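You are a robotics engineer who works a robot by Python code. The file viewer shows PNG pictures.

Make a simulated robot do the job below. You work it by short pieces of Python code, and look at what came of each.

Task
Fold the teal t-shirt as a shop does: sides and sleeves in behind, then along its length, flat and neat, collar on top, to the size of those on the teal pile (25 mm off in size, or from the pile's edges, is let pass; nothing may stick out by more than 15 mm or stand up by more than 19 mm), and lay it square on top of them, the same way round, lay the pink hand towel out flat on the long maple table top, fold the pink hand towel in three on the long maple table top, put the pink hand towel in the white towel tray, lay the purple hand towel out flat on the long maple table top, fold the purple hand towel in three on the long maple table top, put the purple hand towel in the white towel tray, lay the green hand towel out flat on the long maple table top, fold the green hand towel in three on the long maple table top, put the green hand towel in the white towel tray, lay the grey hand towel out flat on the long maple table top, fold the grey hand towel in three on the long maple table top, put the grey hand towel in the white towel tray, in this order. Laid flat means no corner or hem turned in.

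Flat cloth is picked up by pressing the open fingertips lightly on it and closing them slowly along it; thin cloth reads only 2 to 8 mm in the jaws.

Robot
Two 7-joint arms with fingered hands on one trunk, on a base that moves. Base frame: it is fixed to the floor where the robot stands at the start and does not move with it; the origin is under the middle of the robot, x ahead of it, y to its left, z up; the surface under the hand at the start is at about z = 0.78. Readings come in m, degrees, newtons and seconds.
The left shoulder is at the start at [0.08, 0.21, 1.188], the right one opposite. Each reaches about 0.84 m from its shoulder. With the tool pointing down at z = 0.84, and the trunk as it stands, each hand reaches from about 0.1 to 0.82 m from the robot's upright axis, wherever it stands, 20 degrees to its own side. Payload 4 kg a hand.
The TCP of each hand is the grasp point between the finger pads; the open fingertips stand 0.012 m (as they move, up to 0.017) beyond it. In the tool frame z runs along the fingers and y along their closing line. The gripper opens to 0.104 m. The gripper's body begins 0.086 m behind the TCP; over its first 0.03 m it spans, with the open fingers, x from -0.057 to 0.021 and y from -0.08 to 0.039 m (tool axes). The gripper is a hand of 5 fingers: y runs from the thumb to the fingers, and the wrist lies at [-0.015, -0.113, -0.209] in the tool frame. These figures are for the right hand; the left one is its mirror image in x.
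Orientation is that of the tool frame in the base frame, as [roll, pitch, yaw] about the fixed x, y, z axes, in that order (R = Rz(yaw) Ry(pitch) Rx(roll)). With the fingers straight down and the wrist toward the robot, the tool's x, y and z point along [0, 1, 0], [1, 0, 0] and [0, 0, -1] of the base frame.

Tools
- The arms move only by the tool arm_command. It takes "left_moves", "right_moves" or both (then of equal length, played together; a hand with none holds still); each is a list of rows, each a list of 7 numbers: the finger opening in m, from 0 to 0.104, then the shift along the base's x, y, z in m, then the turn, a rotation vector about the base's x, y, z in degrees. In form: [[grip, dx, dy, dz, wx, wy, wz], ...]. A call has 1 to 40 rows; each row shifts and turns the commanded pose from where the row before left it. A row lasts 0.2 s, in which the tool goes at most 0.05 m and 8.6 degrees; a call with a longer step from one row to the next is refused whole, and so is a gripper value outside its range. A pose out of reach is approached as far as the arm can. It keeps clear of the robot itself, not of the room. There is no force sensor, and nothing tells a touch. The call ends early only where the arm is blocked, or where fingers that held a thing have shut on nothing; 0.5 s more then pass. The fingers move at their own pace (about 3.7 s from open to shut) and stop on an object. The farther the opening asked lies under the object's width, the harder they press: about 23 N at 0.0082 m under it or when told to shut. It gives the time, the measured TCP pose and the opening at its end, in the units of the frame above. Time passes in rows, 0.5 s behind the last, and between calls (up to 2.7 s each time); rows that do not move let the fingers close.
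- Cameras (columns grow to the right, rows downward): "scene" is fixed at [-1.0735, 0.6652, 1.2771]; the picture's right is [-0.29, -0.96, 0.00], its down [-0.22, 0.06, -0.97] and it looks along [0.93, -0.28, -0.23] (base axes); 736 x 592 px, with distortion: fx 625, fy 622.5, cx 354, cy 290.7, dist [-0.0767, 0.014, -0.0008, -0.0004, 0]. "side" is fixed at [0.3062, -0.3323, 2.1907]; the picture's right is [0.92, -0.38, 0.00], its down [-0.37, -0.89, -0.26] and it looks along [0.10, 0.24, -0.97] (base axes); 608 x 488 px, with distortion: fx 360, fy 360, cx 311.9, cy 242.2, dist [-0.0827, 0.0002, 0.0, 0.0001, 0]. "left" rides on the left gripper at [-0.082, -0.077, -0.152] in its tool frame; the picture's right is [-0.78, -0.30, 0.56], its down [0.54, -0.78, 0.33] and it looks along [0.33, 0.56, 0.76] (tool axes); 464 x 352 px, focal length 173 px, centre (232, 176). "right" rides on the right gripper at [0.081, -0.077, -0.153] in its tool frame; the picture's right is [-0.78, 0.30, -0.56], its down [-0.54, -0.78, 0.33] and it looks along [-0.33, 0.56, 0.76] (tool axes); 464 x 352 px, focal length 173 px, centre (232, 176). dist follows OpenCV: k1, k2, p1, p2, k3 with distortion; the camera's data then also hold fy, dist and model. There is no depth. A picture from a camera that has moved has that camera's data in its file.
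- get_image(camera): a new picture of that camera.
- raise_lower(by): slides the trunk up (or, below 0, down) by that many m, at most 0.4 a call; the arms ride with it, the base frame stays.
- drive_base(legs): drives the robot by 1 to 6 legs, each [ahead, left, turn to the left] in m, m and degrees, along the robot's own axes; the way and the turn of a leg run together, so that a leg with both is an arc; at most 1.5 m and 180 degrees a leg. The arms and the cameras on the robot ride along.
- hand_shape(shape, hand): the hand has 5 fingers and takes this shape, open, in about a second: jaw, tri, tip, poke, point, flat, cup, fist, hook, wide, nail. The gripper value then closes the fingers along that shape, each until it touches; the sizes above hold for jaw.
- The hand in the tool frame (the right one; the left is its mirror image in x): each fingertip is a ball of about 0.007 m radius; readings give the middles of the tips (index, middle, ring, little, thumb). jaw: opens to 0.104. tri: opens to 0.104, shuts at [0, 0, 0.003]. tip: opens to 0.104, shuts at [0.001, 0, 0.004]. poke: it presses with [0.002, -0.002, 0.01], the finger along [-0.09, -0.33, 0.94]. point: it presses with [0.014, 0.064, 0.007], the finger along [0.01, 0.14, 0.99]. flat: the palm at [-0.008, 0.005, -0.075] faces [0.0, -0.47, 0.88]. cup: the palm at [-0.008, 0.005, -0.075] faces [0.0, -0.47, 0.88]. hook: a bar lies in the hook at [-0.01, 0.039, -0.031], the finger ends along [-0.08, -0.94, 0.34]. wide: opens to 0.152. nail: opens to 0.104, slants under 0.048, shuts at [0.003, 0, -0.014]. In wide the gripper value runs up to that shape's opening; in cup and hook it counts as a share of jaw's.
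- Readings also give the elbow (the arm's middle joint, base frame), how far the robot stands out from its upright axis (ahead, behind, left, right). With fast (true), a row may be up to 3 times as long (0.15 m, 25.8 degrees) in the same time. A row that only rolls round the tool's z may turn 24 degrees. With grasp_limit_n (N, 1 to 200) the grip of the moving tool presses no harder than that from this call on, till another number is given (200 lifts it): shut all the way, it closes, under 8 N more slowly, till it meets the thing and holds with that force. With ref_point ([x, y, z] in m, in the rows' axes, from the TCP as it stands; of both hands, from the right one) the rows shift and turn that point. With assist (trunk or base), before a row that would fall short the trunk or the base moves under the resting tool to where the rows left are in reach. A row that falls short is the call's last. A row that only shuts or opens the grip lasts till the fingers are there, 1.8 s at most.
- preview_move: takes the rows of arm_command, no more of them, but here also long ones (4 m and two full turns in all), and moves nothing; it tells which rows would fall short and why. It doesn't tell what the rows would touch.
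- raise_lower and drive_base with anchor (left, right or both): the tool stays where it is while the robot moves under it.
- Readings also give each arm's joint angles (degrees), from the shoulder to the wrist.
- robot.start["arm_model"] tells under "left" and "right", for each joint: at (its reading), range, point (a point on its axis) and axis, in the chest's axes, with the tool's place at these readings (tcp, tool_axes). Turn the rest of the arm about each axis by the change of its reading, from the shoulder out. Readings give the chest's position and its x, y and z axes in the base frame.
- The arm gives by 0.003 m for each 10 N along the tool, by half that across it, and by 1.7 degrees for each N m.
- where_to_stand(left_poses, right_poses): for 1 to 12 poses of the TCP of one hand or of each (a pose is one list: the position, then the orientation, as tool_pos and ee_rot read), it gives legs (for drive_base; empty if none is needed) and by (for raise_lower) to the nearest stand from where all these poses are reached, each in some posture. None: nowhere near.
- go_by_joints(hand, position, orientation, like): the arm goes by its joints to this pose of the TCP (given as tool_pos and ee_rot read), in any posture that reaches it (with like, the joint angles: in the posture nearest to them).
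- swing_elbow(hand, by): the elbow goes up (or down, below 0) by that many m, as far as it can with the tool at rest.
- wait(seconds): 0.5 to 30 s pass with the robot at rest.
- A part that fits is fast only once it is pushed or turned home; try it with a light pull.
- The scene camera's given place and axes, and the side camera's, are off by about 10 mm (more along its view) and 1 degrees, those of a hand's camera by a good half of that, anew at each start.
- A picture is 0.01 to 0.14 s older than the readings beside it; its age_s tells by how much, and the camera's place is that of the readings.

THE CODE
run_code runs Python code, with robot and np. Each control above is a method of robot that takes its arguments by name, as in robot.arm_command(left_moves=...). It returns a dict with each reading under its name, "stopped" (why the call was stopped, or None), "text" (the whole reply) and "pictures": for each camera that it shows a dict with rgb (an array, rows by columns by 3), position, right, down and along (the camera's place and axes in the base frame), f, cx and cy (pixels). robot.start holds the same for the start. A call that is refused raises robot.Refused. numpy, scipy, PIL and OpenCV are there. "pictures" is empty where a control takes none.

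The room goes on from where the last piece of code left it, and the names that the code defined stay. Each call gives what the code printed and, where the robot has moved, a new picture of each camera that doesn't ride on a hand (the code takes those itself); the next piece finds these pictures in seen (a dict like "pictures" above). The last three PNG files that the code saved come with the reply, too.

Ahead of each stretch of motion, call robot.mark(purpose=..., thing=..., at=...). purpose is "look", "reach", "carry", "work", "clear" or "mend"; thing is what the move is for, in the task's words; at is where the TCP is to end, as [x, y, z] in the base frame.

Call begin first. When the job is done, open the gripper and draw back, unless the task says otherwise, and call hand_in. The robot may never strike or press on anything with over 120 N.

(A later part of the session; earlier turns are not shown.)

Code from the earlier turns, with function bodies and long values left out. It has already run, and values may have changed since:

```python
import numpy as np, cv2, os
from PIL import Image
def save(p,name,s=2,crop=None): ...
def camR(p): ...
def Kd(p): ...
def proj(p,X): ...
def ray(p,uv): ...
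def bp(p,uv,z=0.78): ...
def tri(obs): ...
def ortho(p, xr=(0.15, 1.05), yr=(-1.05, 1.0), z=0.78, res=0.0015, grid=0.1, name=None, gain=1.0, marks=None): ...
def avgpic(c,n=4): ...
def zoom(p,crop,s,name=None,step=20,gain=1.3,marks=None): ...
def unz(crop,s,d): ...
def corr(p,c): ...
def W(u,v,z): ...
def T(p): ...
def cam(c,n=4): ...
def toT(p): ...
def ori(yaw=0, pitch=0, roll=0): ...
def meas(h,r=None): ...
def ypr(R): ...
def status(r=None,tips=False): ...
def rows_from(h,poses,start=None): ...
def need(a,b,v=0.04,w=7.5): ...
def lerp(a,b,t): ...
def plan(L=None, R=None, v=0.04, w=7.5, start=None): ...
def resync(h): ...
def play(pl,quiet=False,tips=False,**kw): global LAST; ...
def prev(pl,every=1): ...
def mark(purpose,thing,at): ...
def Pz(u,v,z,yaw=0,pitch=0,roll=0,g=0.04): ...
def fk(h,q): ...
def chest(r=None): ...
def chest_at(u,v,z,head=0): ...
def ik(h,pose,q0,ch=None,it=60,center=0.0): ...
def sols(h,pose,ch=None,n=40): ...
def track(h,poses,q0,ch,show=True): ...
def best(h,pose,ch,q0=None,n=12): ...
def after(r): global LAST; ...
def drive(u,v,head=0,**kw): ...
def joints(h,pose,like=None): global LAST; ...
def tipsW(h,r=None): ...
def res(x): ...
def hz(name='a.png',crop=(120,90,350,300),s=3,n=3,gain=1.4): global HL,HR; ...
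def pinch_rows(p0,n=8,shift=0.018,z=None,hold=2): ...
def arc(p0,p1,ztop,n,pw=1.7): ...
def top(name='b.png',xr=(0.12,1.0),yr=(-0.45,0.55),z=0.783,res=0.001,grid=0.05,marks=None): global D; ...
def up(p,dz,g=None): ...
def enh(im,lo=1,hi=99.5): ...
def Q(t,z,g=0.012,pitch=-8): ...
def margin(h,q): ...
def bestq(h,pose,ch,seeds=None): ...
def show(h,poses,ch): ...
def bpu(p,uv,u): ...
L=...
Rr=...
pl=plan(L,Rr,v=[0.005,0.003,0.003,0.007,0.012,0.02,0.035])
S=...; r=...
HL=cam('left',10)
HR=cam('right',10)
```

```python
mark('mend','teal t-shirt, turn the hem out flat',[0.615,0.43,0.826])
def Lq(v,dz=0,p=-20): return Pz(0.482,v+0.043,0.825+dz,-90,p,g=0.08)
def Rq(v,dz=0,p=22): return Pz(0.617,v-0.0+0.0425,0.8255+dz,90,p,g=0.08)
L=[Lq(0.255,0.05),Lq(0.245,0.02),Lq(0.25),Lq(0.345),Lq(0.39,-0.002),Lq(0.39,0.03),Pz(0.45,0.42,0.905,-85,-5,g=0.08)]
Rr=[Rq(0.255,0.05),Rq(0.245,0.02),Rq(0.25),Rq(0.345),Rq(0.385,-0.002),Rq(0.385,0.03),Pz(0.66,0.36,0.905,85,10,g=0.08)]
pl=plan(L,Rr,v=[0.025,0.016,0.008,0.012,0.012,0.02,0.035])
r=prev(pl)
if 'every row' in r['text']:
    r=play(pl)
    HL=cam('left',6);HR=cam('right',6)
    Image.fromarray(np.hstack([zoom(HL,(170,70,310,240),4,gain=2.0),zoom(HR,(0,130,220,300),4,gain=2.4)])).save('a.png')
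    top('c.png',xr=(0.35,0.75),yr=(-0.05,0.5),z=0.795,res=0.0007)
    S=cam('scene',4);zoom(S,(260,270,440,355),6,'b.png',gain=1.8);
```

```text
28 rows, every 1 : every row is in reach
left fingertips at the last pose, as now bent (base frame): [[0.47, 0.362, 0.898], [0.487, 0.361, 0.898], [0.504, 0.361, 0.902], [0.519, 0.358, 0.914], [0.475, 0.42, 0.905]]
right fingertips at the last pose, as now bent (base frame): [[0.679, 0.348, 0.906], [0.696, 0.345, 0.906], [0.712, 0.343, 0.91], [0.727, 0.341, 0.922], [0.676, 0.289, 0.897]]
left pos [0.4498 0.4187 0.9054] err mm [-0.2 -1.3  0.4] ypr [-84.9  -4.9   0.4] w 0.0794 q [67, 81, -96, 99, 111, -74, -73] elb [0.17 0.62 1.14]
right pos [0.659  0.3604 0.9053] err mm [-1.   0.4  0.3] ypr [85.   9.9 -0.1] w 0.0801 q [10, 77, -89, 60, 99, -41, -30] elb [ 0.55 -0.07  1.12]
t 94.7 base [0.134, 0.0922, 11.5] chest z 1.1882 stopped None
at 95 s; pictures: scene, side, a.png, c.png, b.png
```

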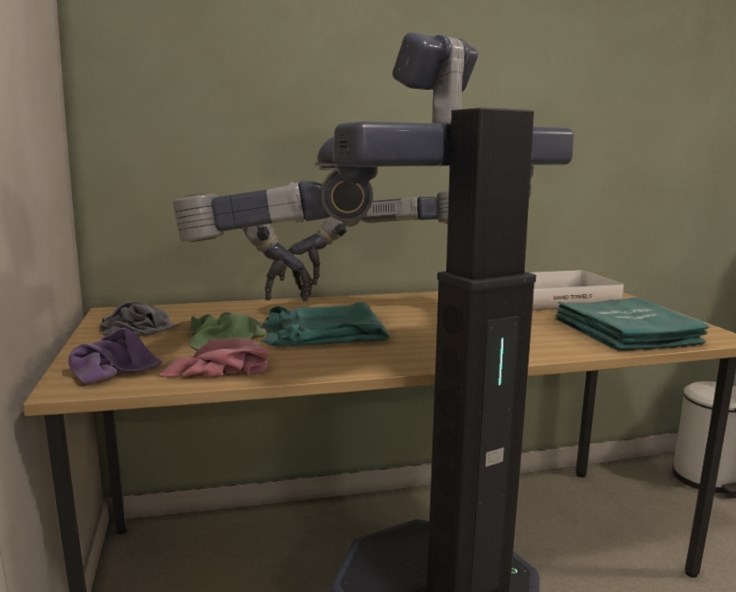

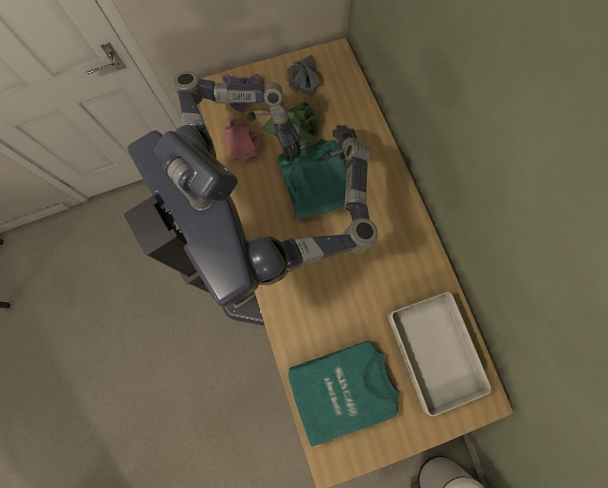

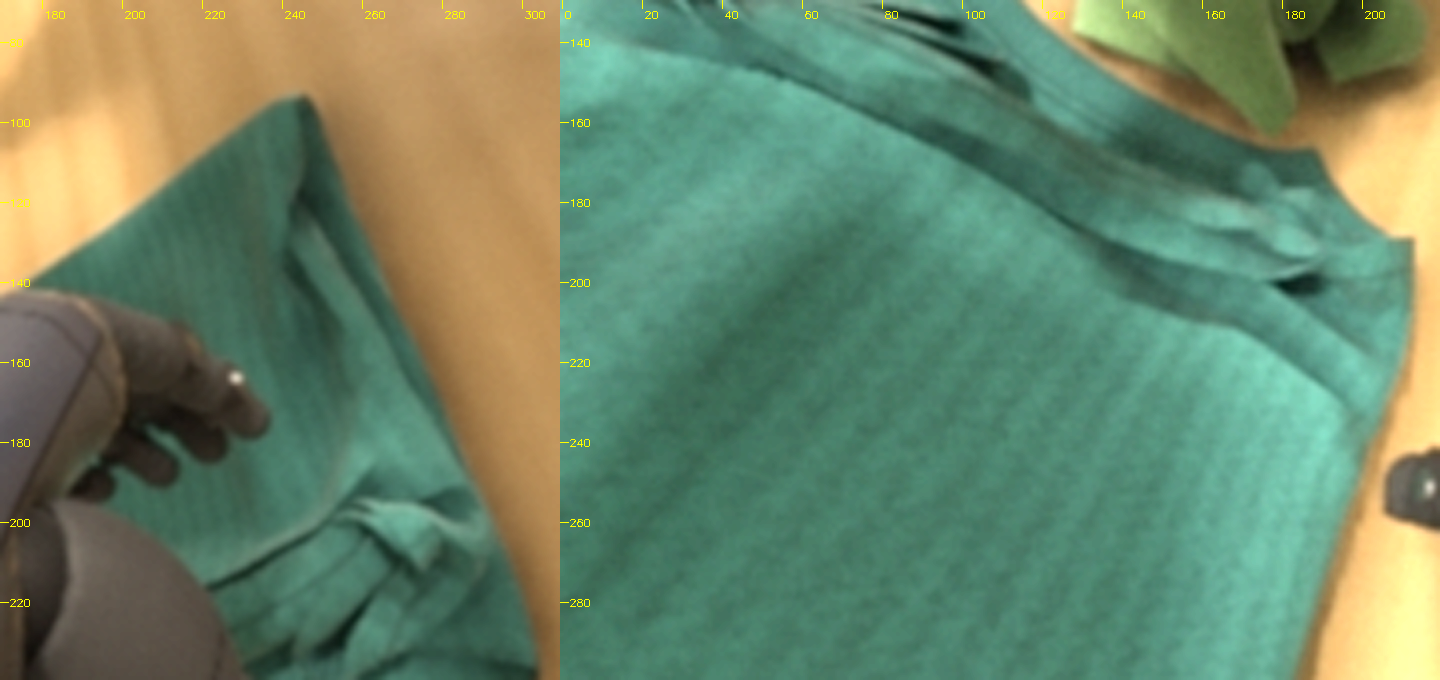

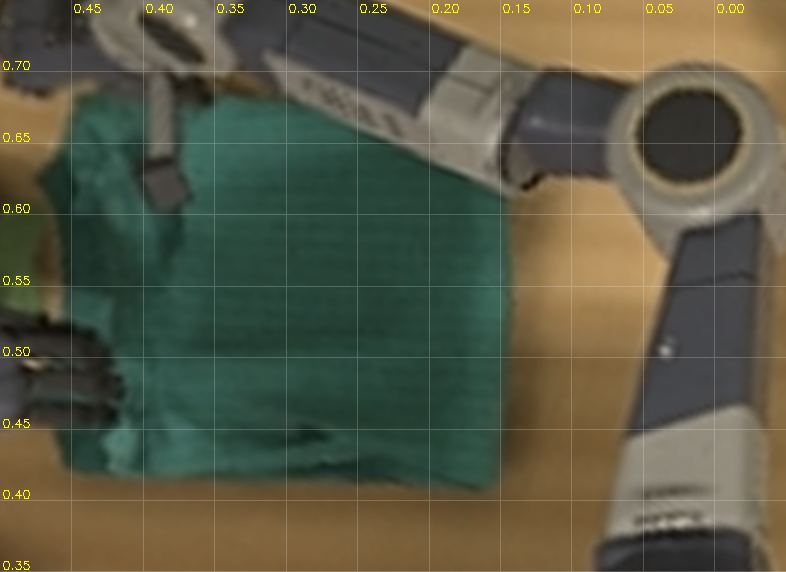

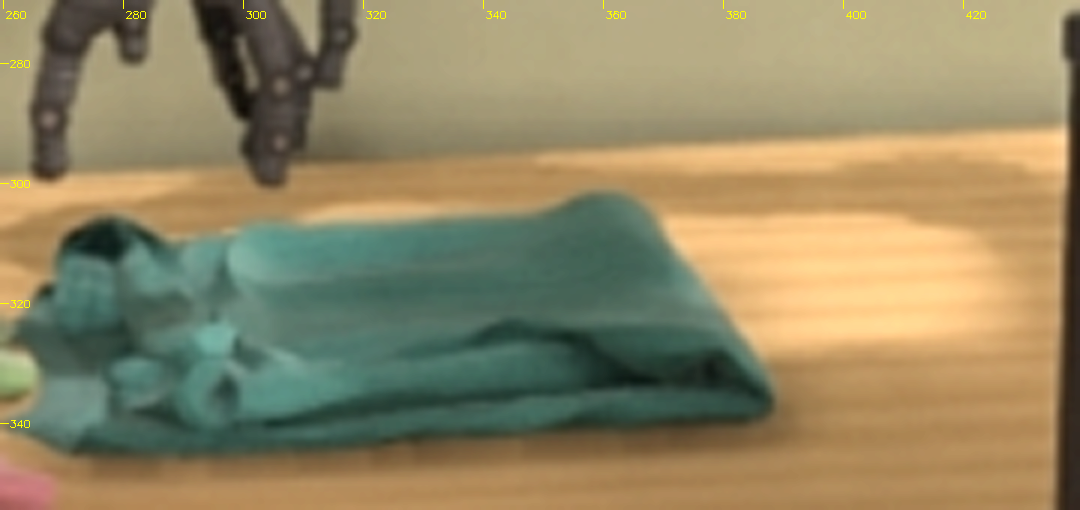

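```python
HL=cam('left',10);HR=cam('right',10);S=cam('scene',10)
zoom(HL,(150,70,340,290),5,'a.png',gain=2.0)
zoom(HR,(0,60,240,352),4,'b.png',gain=2.2)
zoom(S,(250,290,400,355),9,'c.png',gain=2.0);
```

```text
at 95 s; pictures: a.png, b.png, c.png
```

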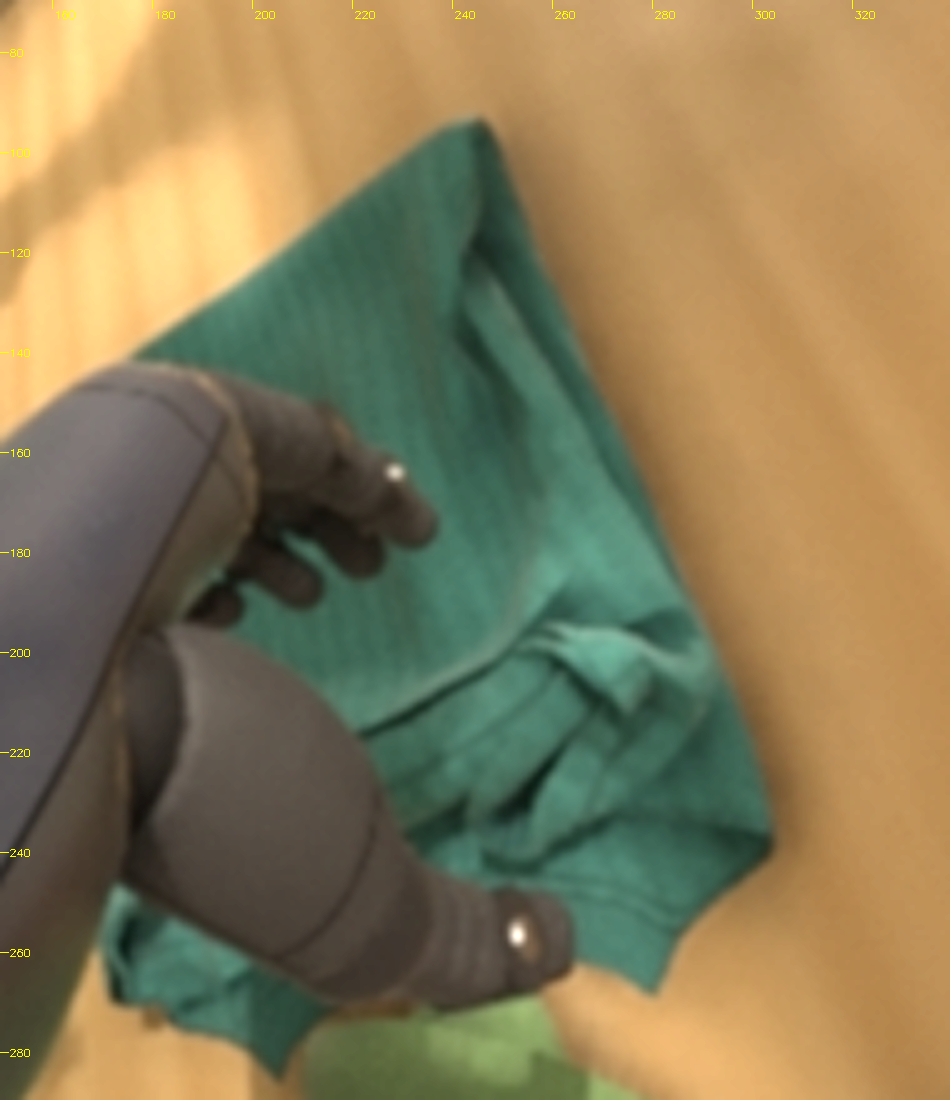

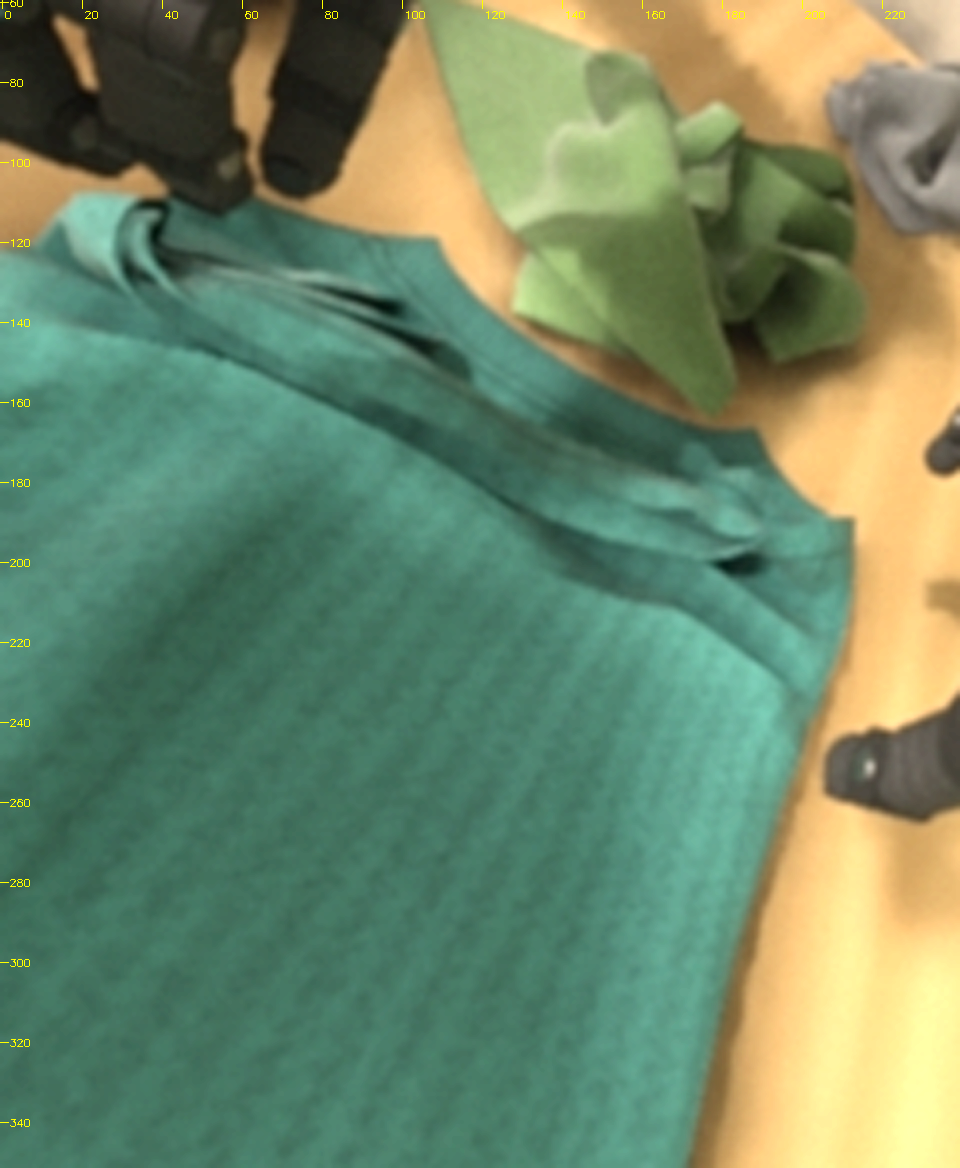

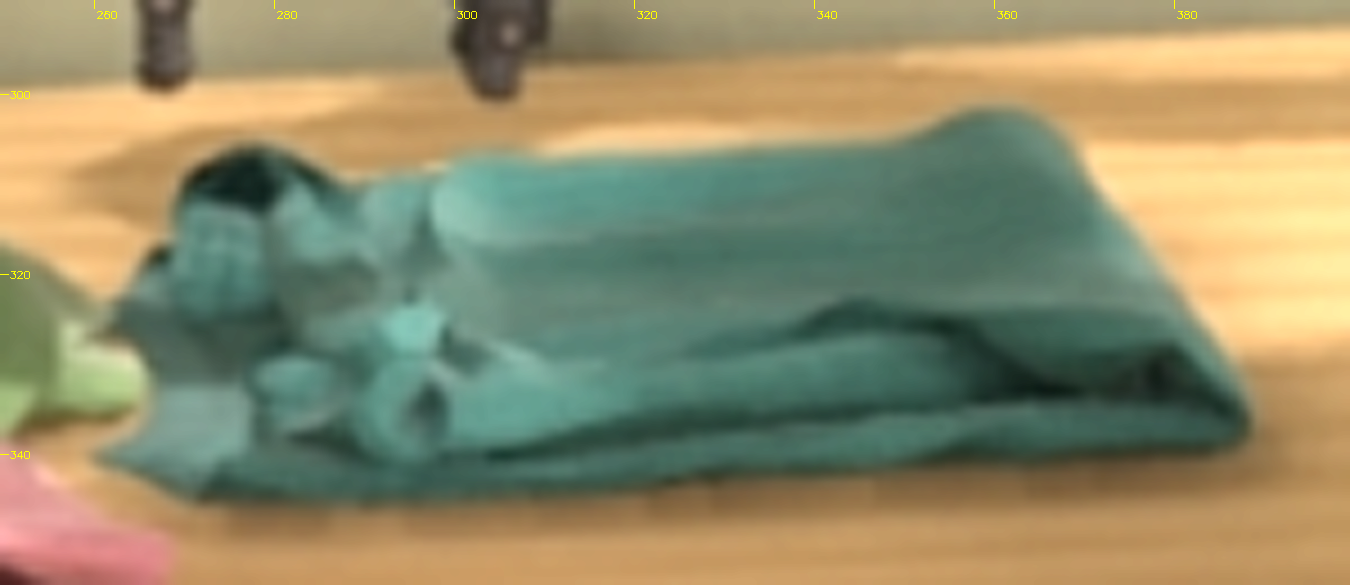

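```python
D=cam('side',10)
def U(crop,s,p): return np.array([crop[0]+p[0]/s-0.5,crop[1]+p[1]/s-0.5])
def t3(name,*obs):
    X,e=tri(list(obs)); print(name,np.round(T(X),3),[a.tolist() for a in e]); return T(X)
sS=lambda *p:(S,U((250,290),9,p)); sL=lambda *p:(HL,U((150,70),5,p)); sR=lambda *p:(HR,U((0,60),4,p))
t3('near collar tip',sS(92,457),sL(655,995),sR(438,240))
t3('far collar tip',sS(105,318),sL(280,1083),sR(755,430))
t3('near shoulder',sS(200,500),sL(775,845))
t3('near corner top',sS(410,312),sL(560,630),sR(140,205))
t3('near corner top2',sL(600,660),sR(90,215))
t3('far arch',sS(250,150),sL(112,900))
t3('far corner',sL(112,900),sR(852,522))
t3('far flap end',sL(115,995),sR(695,445))
t3('near flap end',sL(470,840),sR(470,385))
def epi(pa,uv,pb,zs=(0.79,0.80,0.81,0.82,0.83,0.84)):
    return proj(pb,np.array([bp(pa,uv,z)[0] for z in zs]))
ims=[ortho(toT(p),(0.39,0.73),(0.30,0.52),z=0.82,res=0.0005,grid=0.05,gain=g) for p,g in((HL,2.2),(HR,2.2),(D,2.0))]
Image.fromarray(np.hstack(ims)).save('a.png')
```

```text
near collar tip [0.476 0.491 0.779] [[-0.3, 0.1], [-1.1, 0.6], [-1.5, -0.1]]
far collar tip [0.625 0.481 0.78 ] [[-2.4, -0.5], [-1.0, -2.6], [-1.6, 0.8]]
near shoulder [0.423 0.463 0.781] [[0.3, -0.0], [0.2, 0.5]]
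near corner top [0.444 0.4   0.832] [[0.1, -1.8], [1.6, 4.2], [-6.4, 3.4]]
near corner top2 [0.437 0.403 0.825] [[0.4, -0.9], [2.1, 0.1]]
far arch [0.646 0.418 0.826] [[2.4, -0.6], [0.9, 3.9]]
far corner [0.657 0.415 0.831] [[-5.0, 4.1], [-6.4, 2.3]]
far flap end [0.608 0.433 0.843] [[8.5, -10.9], [11.9, -6.3]]
near flap end [0.519 0.432 0.783] [[-0.6, 1.1], [-1.6, 0.3]]
at 95 s; pictures: a.png
```

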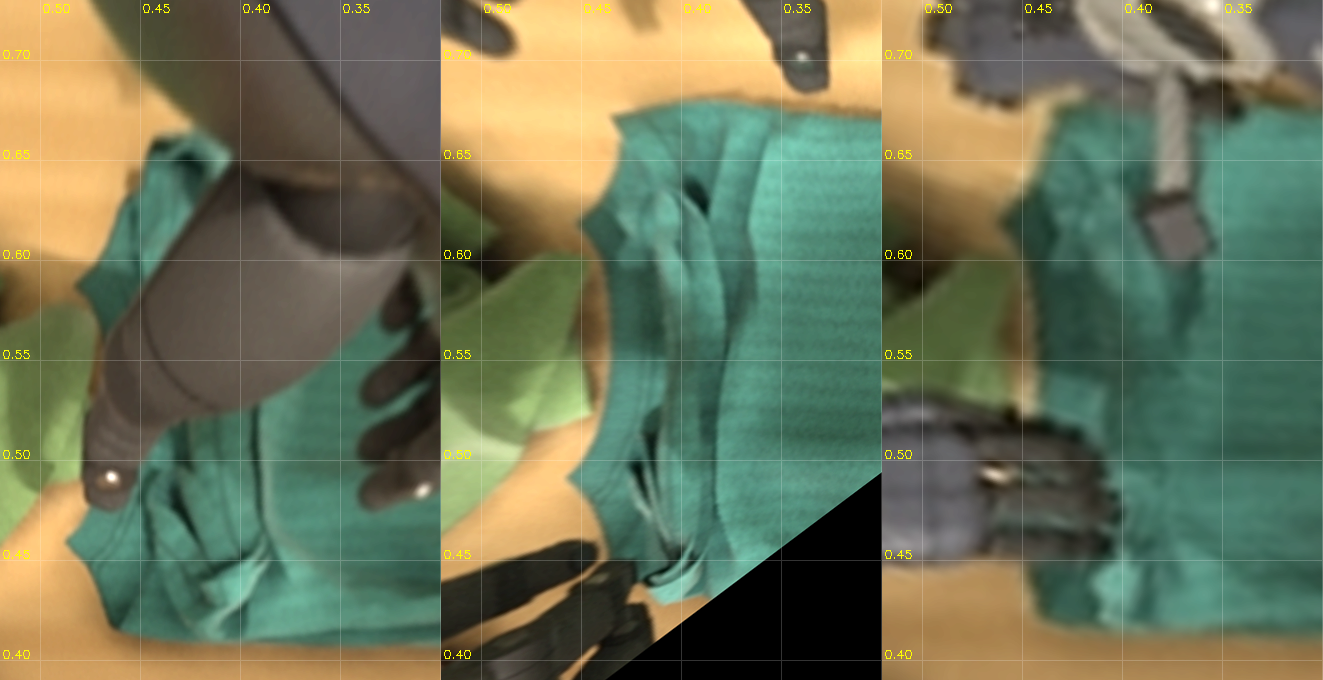

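```python
mark('mend','teal t-shirt, hem corners',[0.655,0.425,0.87])
drive(0.135,0.22,15,anchor='both')
r=play(plan([Pz(0.44,0.40,0.872,-90,0,g=0.05)],[Pz(0.655,0.425,0.872,90,-20,g=0.05)],v=0.02))
HL=cam('left',10);HR=cam('right',10);S=cam('scene',10)
zoom(HL,(150,120,340,310),5,'a.png',gain=2.0)
zoom(HR,(20,80,280,300),5,'b.png',gain=2.2)
zoom(S,(250,280,400,355),9,'c.png',gain=2.0);
```

```text
left pos [0.4486 0.42   0.9055] err mm [0. 0. 0.] ypr [-85.   -5.1   0.2] w 0.0794 q [54, 81, -98, 110, 102, -63, -49] elb [0.24 0.73 1.14]
right pos [0.6571 0.3623 0.9052] err mm [0. 0. 0.] ypr [84.9 10.2  0. ] w 0.0801 q [33, 75, -92, 80, 100, -43, -33] elb [ 0.54 -0.06  1.11]
t 97.8 base [0.1472, 0.2137, 11.6] chest z 1.1868 stopped None
base T [0.133 0.223 0.   ]
left pos [0.4403 0.4006 0.8722] err mm [0.3 0.6 0.2] ypr [-89.8   0.2   0.1] w 0.0486 q [54, 74, -102, 108, 102, -61, -58] elb [0.24 0.73 1.11]
right pos [0.6551 0.4259 0.8719] err mm [ 0.1  0.9 -0.1] ypr [ 90.1 -20.1   0.1] w 0.0473 q [-2, 85, -99, 46, 100, -65, -28] elb [0.56 0.12 1.16]
t 99.5 base [0.1472, 0.2137, 11.6] chest z 1.1856 stopped None
at 100 s; pictures: scene, side, a.png, b.png, c.png
```

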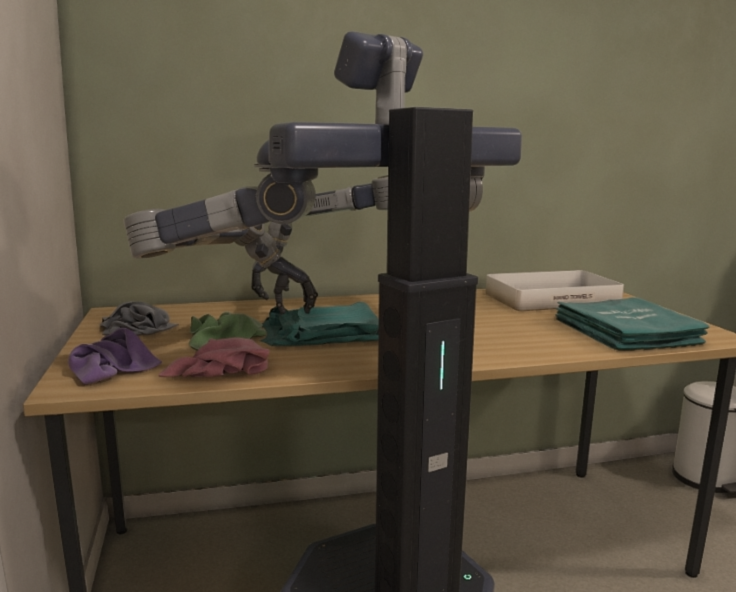

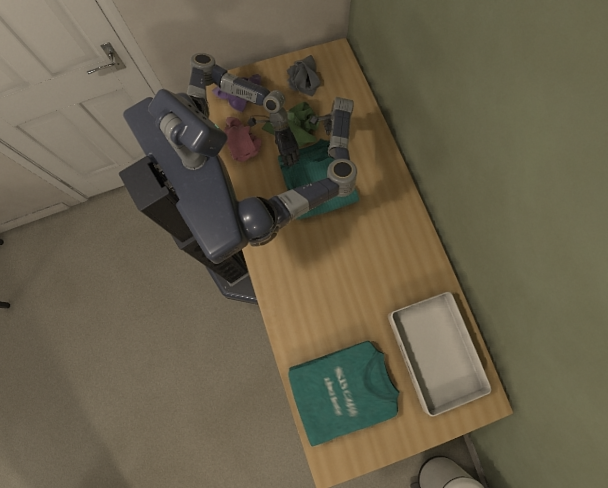

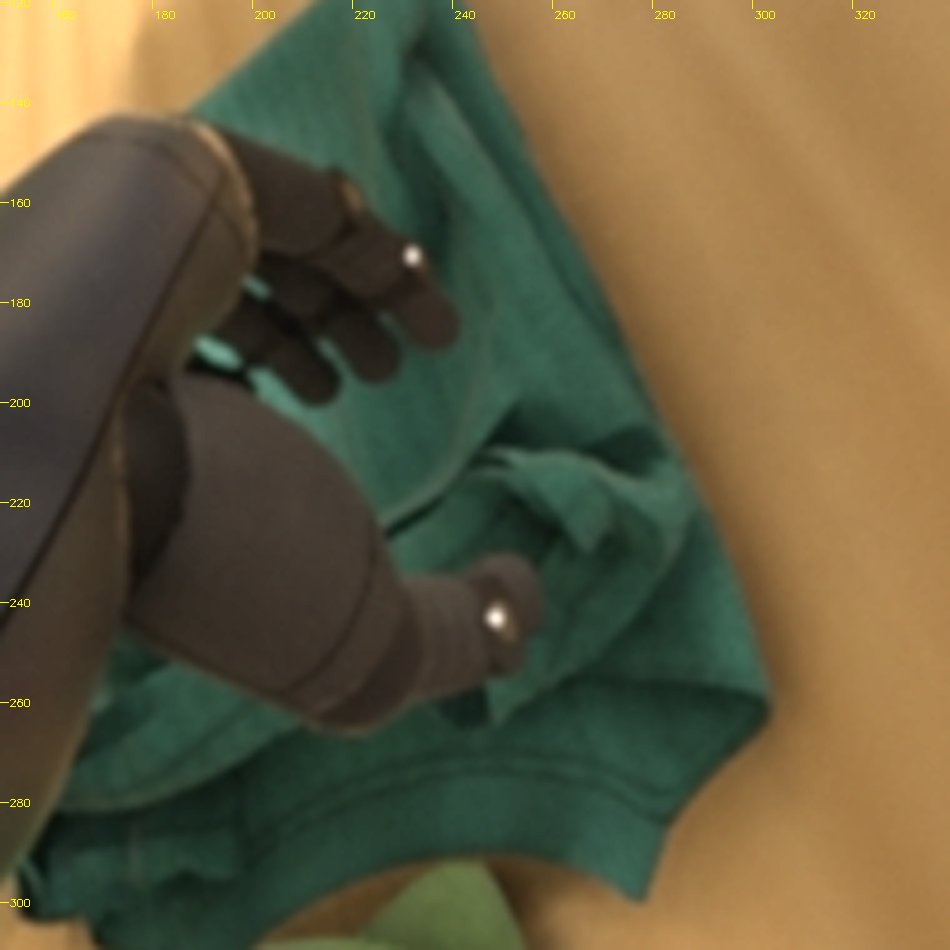

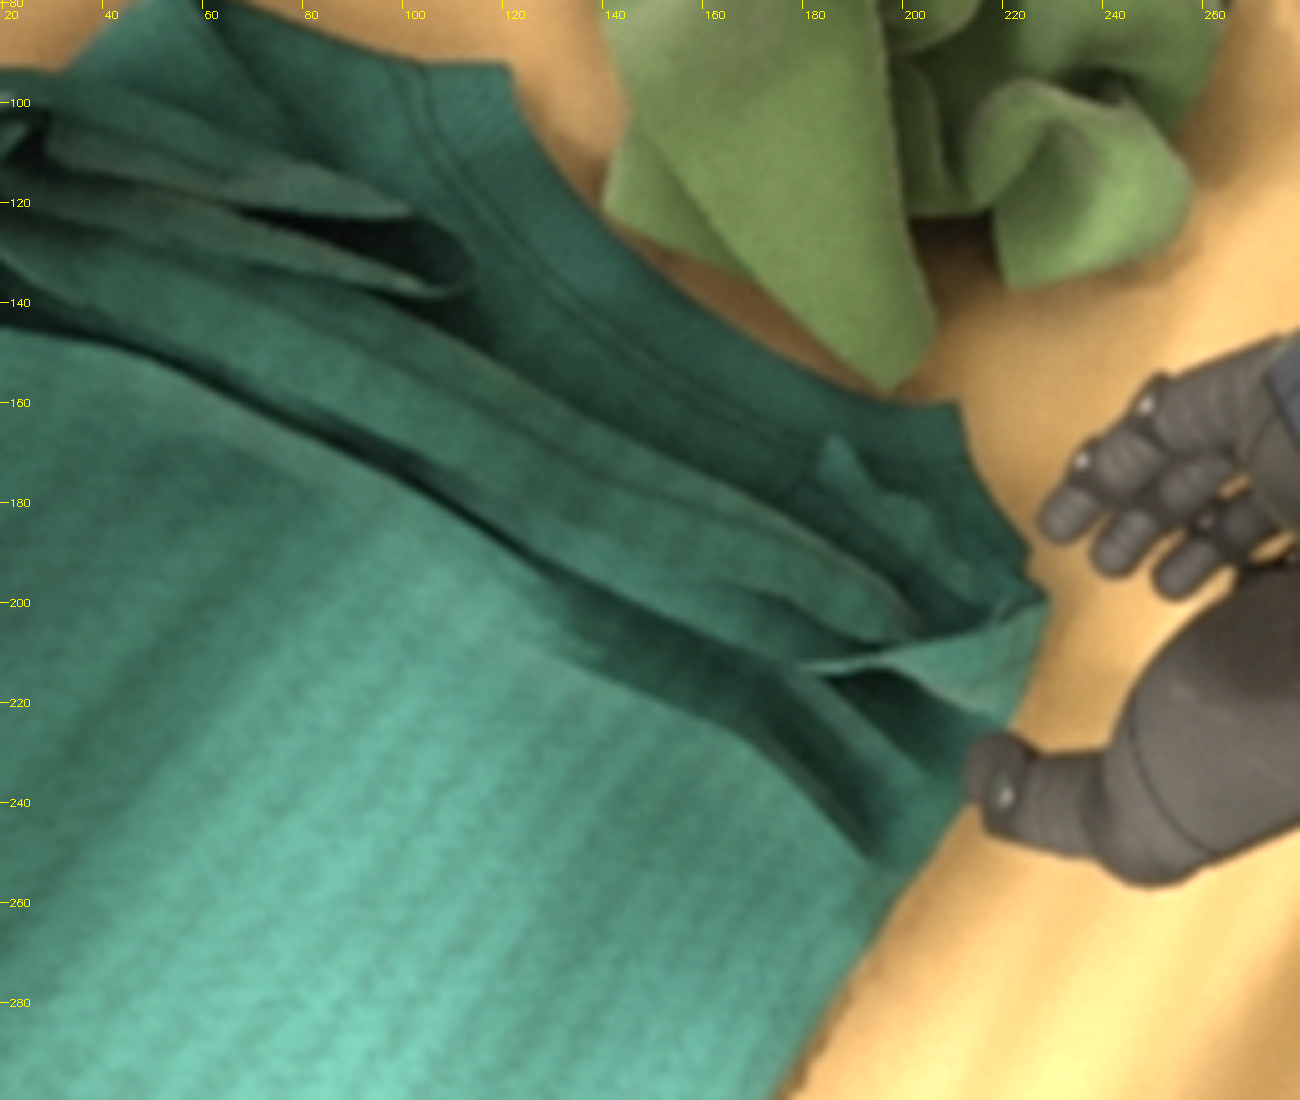

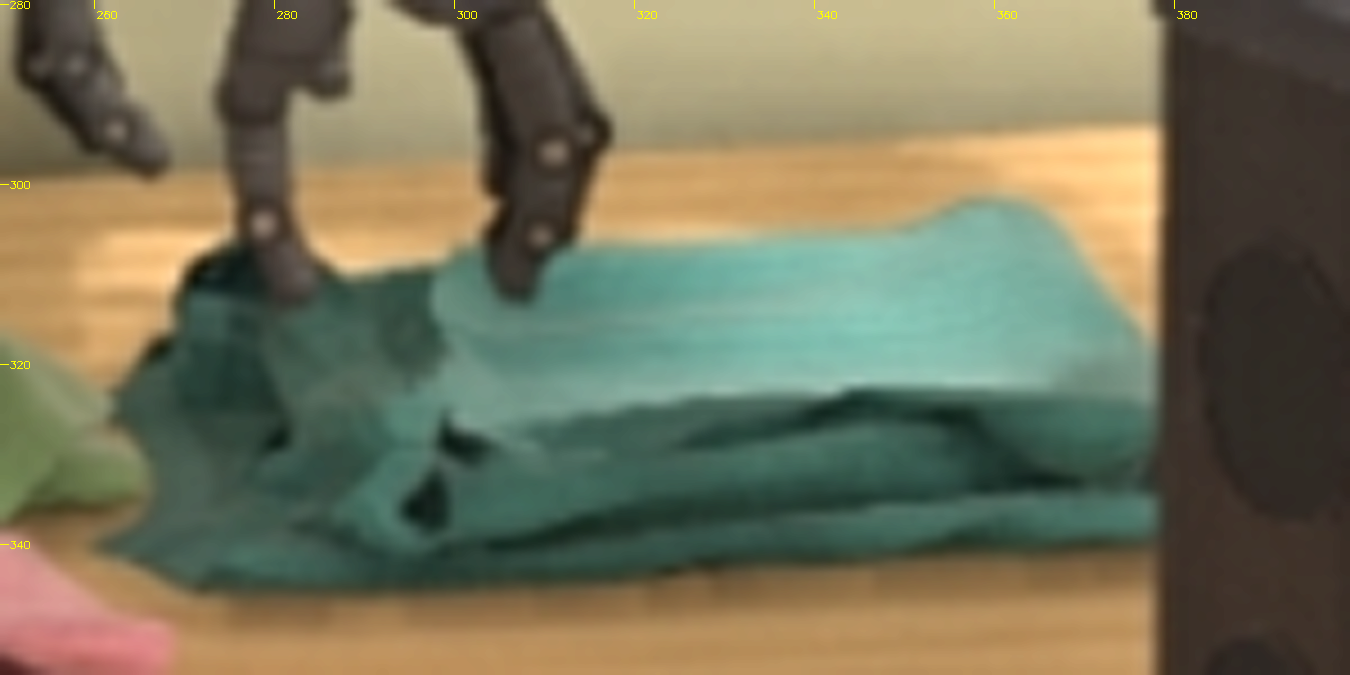

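```python
sS=lambda *p:(S,U((250,280),9,p)); sL=lambda *p:(HL,U((150,120),5,p)); sR=lambda *p:(HR,U((20,80),5,p))
t3('far corner',sS(176,300),sR(1047,600),sL(22,915))
t3('far corner b',sS(176,300),sR(1047,600))
t3('far arch',sS(245,245),sR(885,655))
t3('far flap end',sS(190,400),sR(832,437),sL(240,878))
t3('near flap end',sL(465,725),sR(470,270))
t3('near corner',sS(420,397),sL(560,452))
t3('near corner edge',sS(440,410),sL(470,455))
t3('near roll front',sS(345,505),sL(690,515))
ims=[ortho(toT(p),(0.39,0.73),(0.30,0.52),z=0.822,res=0.0005,grid=0.05,gain=g) for p,g in((HL,2.4),(HR,2.2))]
Image.fromarray(np.hstack(ims)).save('a.png')
```

```text
far corner [0.682 0.443 0.799] [[0.9, -0.9], [0.7, 0.6], [2.2, 1.5]]
far corner b [0.682 0.445 0.796] [[0.4, 0.1], [0.5, -0.6]]
far arch [0.638 0.417 0.825] [[3.8, -0.0], [5.1, -7.0]]
far flap end [0.6   0.452 0.786] [[-0.8, 0.2], [-0.6, 0.1], [-0.8, -0.9]]
near flap end [0.503 0.439 0.787] [[-0.0, -0.5], [0.5, -0.3]]
near corner [0.43  0.399 0.832] [[-0.2, 0.1], [-0.2, -0.4]]
near corner edge [0.457 0.387 0.821] [[0.9, -0.5], [1.0, 1.8]]
near roll front [0.414 0.421 0.807] [[0.6, -0.2], [0.6, 1.1]]
at 100 s; pictures: a.png
```

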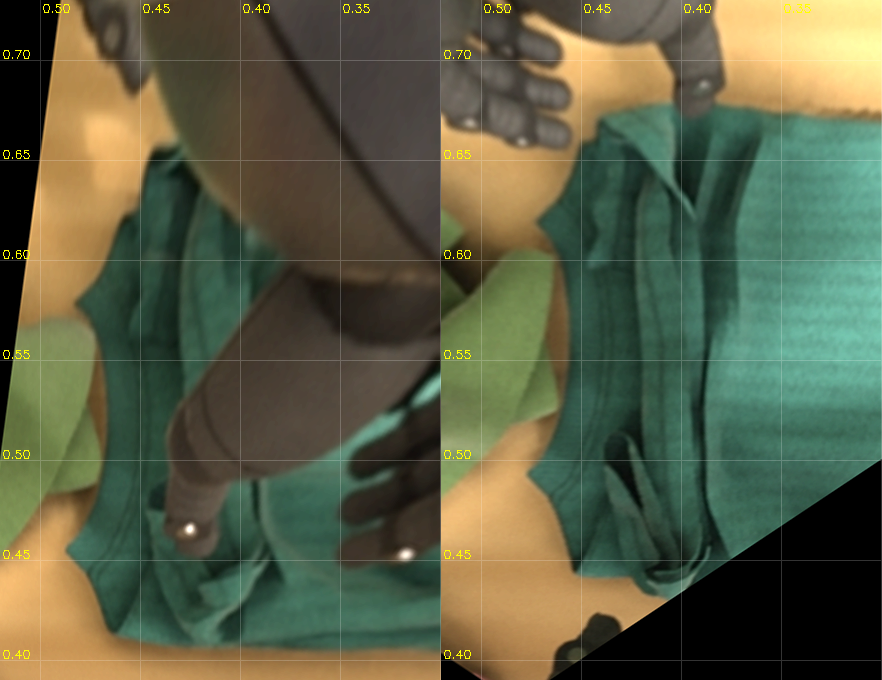

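```python
a=Pz(0.438,0.399,0.823,-90,0,g=0.045);b=Pz(0.659,0.421,0.818,90,-15,g=0.045)
mark('mend','teal t-shirt, hem corners',b[0])
pl=plan([up(a,0.012),a],[up(b,0.012),b],v=[0.018,0.008])
pl['left']+=pinch_rows(a,8,shift=-0.004);pl['right']+=pinch_rows(b,8,shift=-0.004)
r=play(pl)
hz(gain=2)
```

```text
left pos [0.4373 0.4034 0.8234] err mm [-0.7  0.4  0.4] ypr [-89.8   0.2   0.1] w 0.0066 q [55, 69, -108, 104, 97, -58, -63] elb [0.23 0.72 1.08]
right pos [0.659  0.4184 0.8179] err mm [-0.   1.4 -0.1] ypr [ 90.1 -14.9   0.1] w 0.0059 q [2, 77, -98, 48, 98, -56, -32] elb [0.56 0.09 1.12]
t 104.1 base [0.1472, 0.2137, 11.6] chest z 1.1866 stopped None
at 104 s; pictures: scene, side, a.png
```

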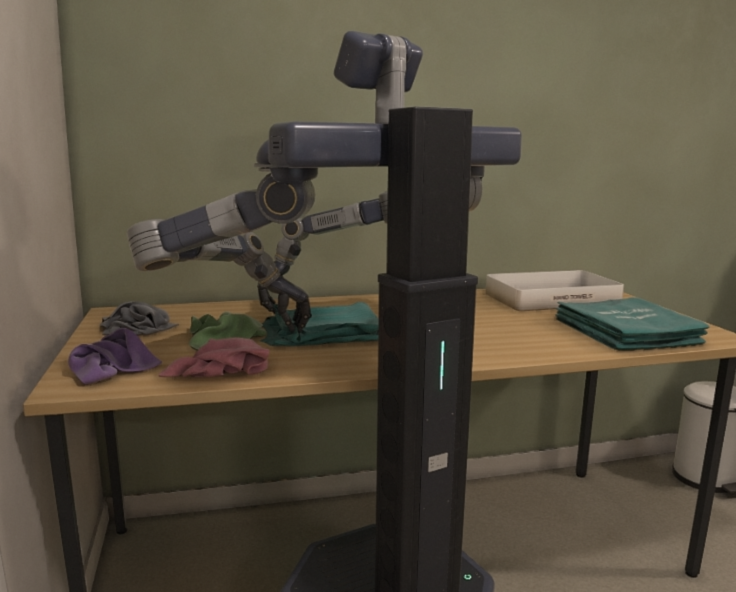

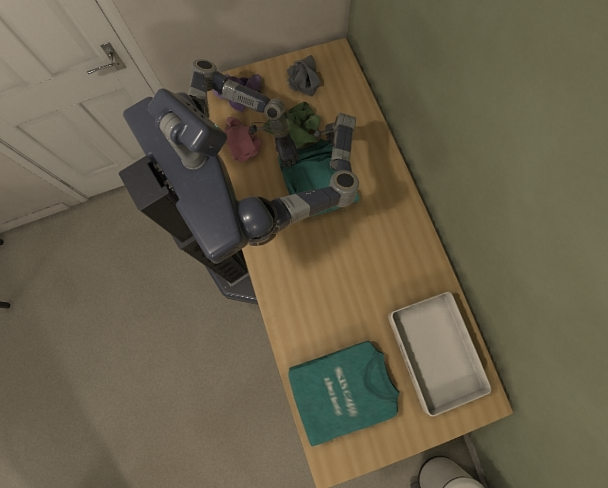

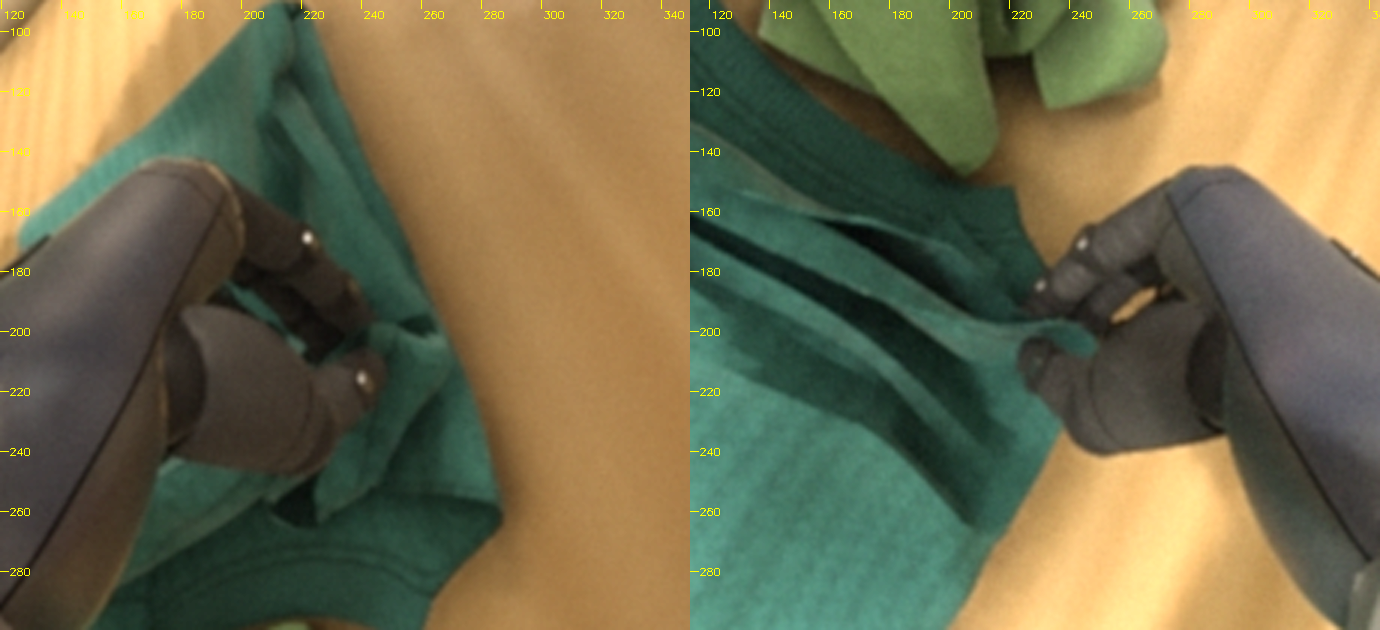

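```python
L=[Pz(0.437,0.405,0.87,-90,5,g=0),Pz(0.437,0.38,0.96,-90,12,g=0),Pz(0.437,0.30,1.05,-90,18,g=0),Pz(0.437,0.19,1.11,-90,22,g=0)]
Rr=[Pz(0.661,0.415,0.865,90,-12,g=0),Pz(0.663,0.385,0.955,90,-5,g=0),Pz(0.664,0.30,1.05,90,5,g=0),Pz(0.664,0.19,1.11,90,15,g=0)]
pl=plan(L,Rr,v=[0.016,0.025,0.03,0.03])
r=prev(pl)
mark('mend','teal t-shirt, lift the hem half',Rr[-1][0])
if 'every row' in r['text']:
    r=play(pl)
    hz(crop=(0,0,464,352),s=1.5,gain=1.8)
    S=cam('scene',4);zoom(S,(240,150,400,355),5,'b.png',gain=1.8);
```

```text
17 rows, every 1 : every row is in reach
left fingertips at the last pose, as now bent (base frame): [[0.44, 0.151, 1.111], [0.458, 0.152, 1.111], [0.475, 0.155, 1.111], [0.49, 0.157, 1.124], [0.446, 0.167, 1.107]]
right fingertips at the last pose, as now bent (base frame): [[0.669, 0.161, 1.109], [0.686, 0.156, 1.109], [0.702, 0.152, 1.111], [0.718, 0.149, 1.123], [0.673, 0.147, 1.111]]
left pos [0.4365 0.1909 1.1094] err mm [-0.5  0.9 -0.6] ypr [-90.1  22.   -0.3] w 0.0049 q [25, 93, -76, 110, 121, -47, -26] elb [0.37 0.66 1.2 ]
right pos [0.6643 0.1896 1.1099] err mm [ 0.3 -0.4 -0.1] ypr [89.8 14.8  0.3] w 0.0056 q [57, 88, -68, 84, 124, -76, -46] elb [ 0.48 -0.17  1.17]
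t 108.9 base [0.1472, 0.2137, 11.6] chest z 1.1881 stopped None
at 110 s; pictures: scene, side, a.png, b.png
```

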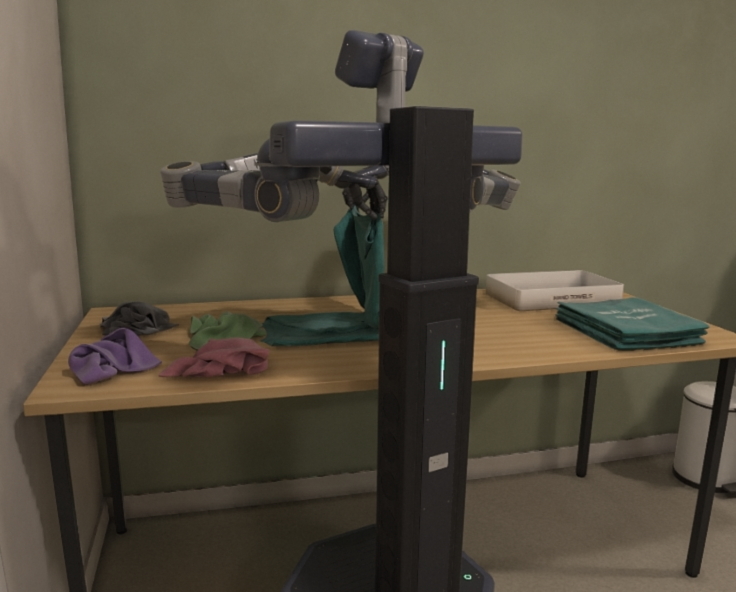

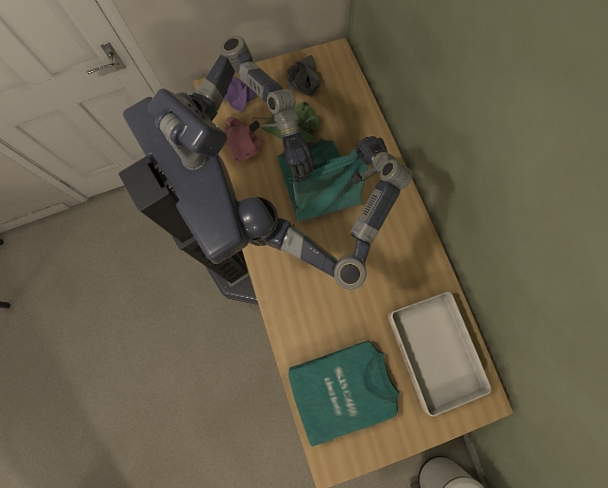

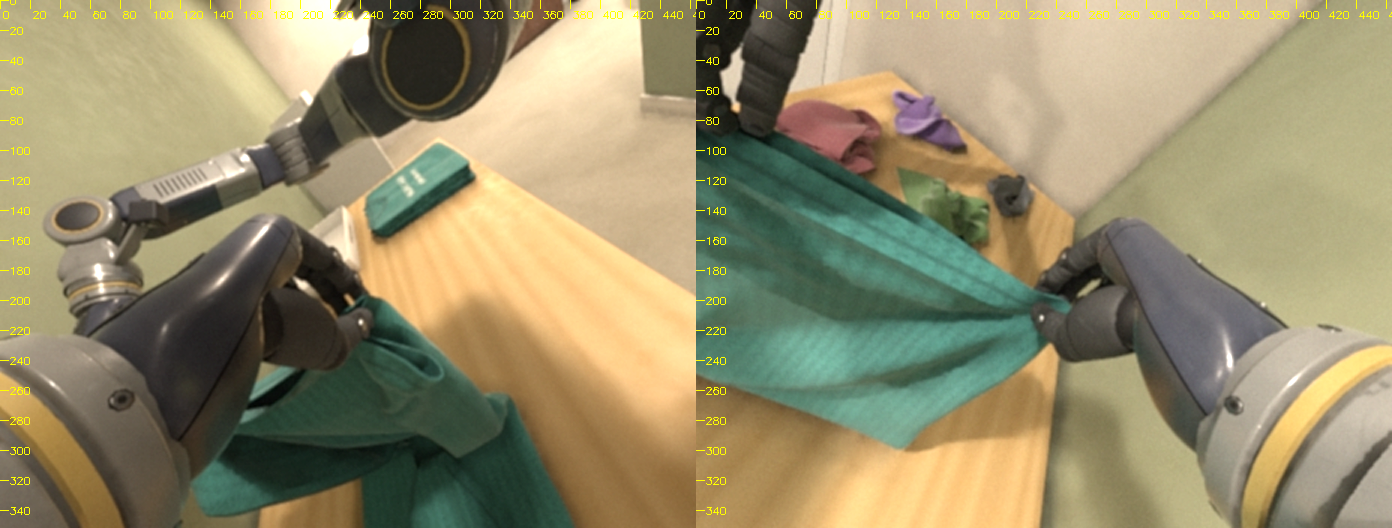

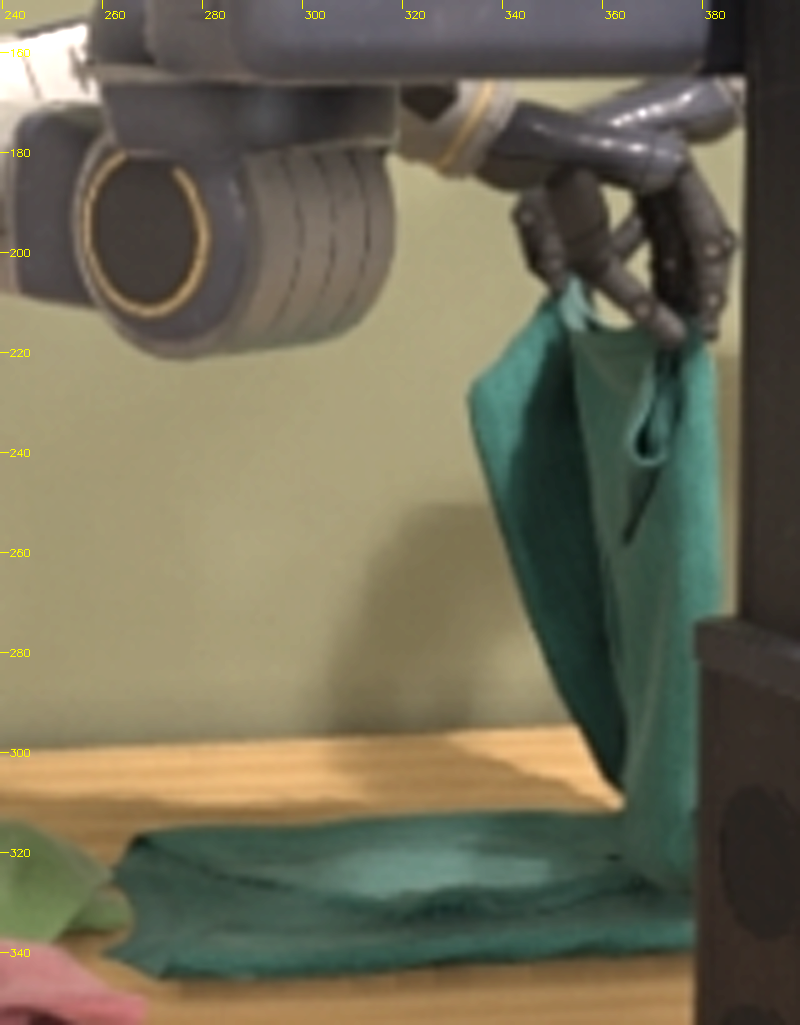

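```python
HL=cam('left',8);HR=cam('right',8)
zoom(HL,(110,170,400,352),4.5,'a.png',gain=2.0)
zoom(HR,(0,60,280,320),4,'b.png',gain=1.8)
top('c.png',xr=(0.35,0.8),yr=(-0.05,0.55),z=0.79,res=0.0007);
```

```text
at 110 s; pictures: a.png, b.png, c.png
```

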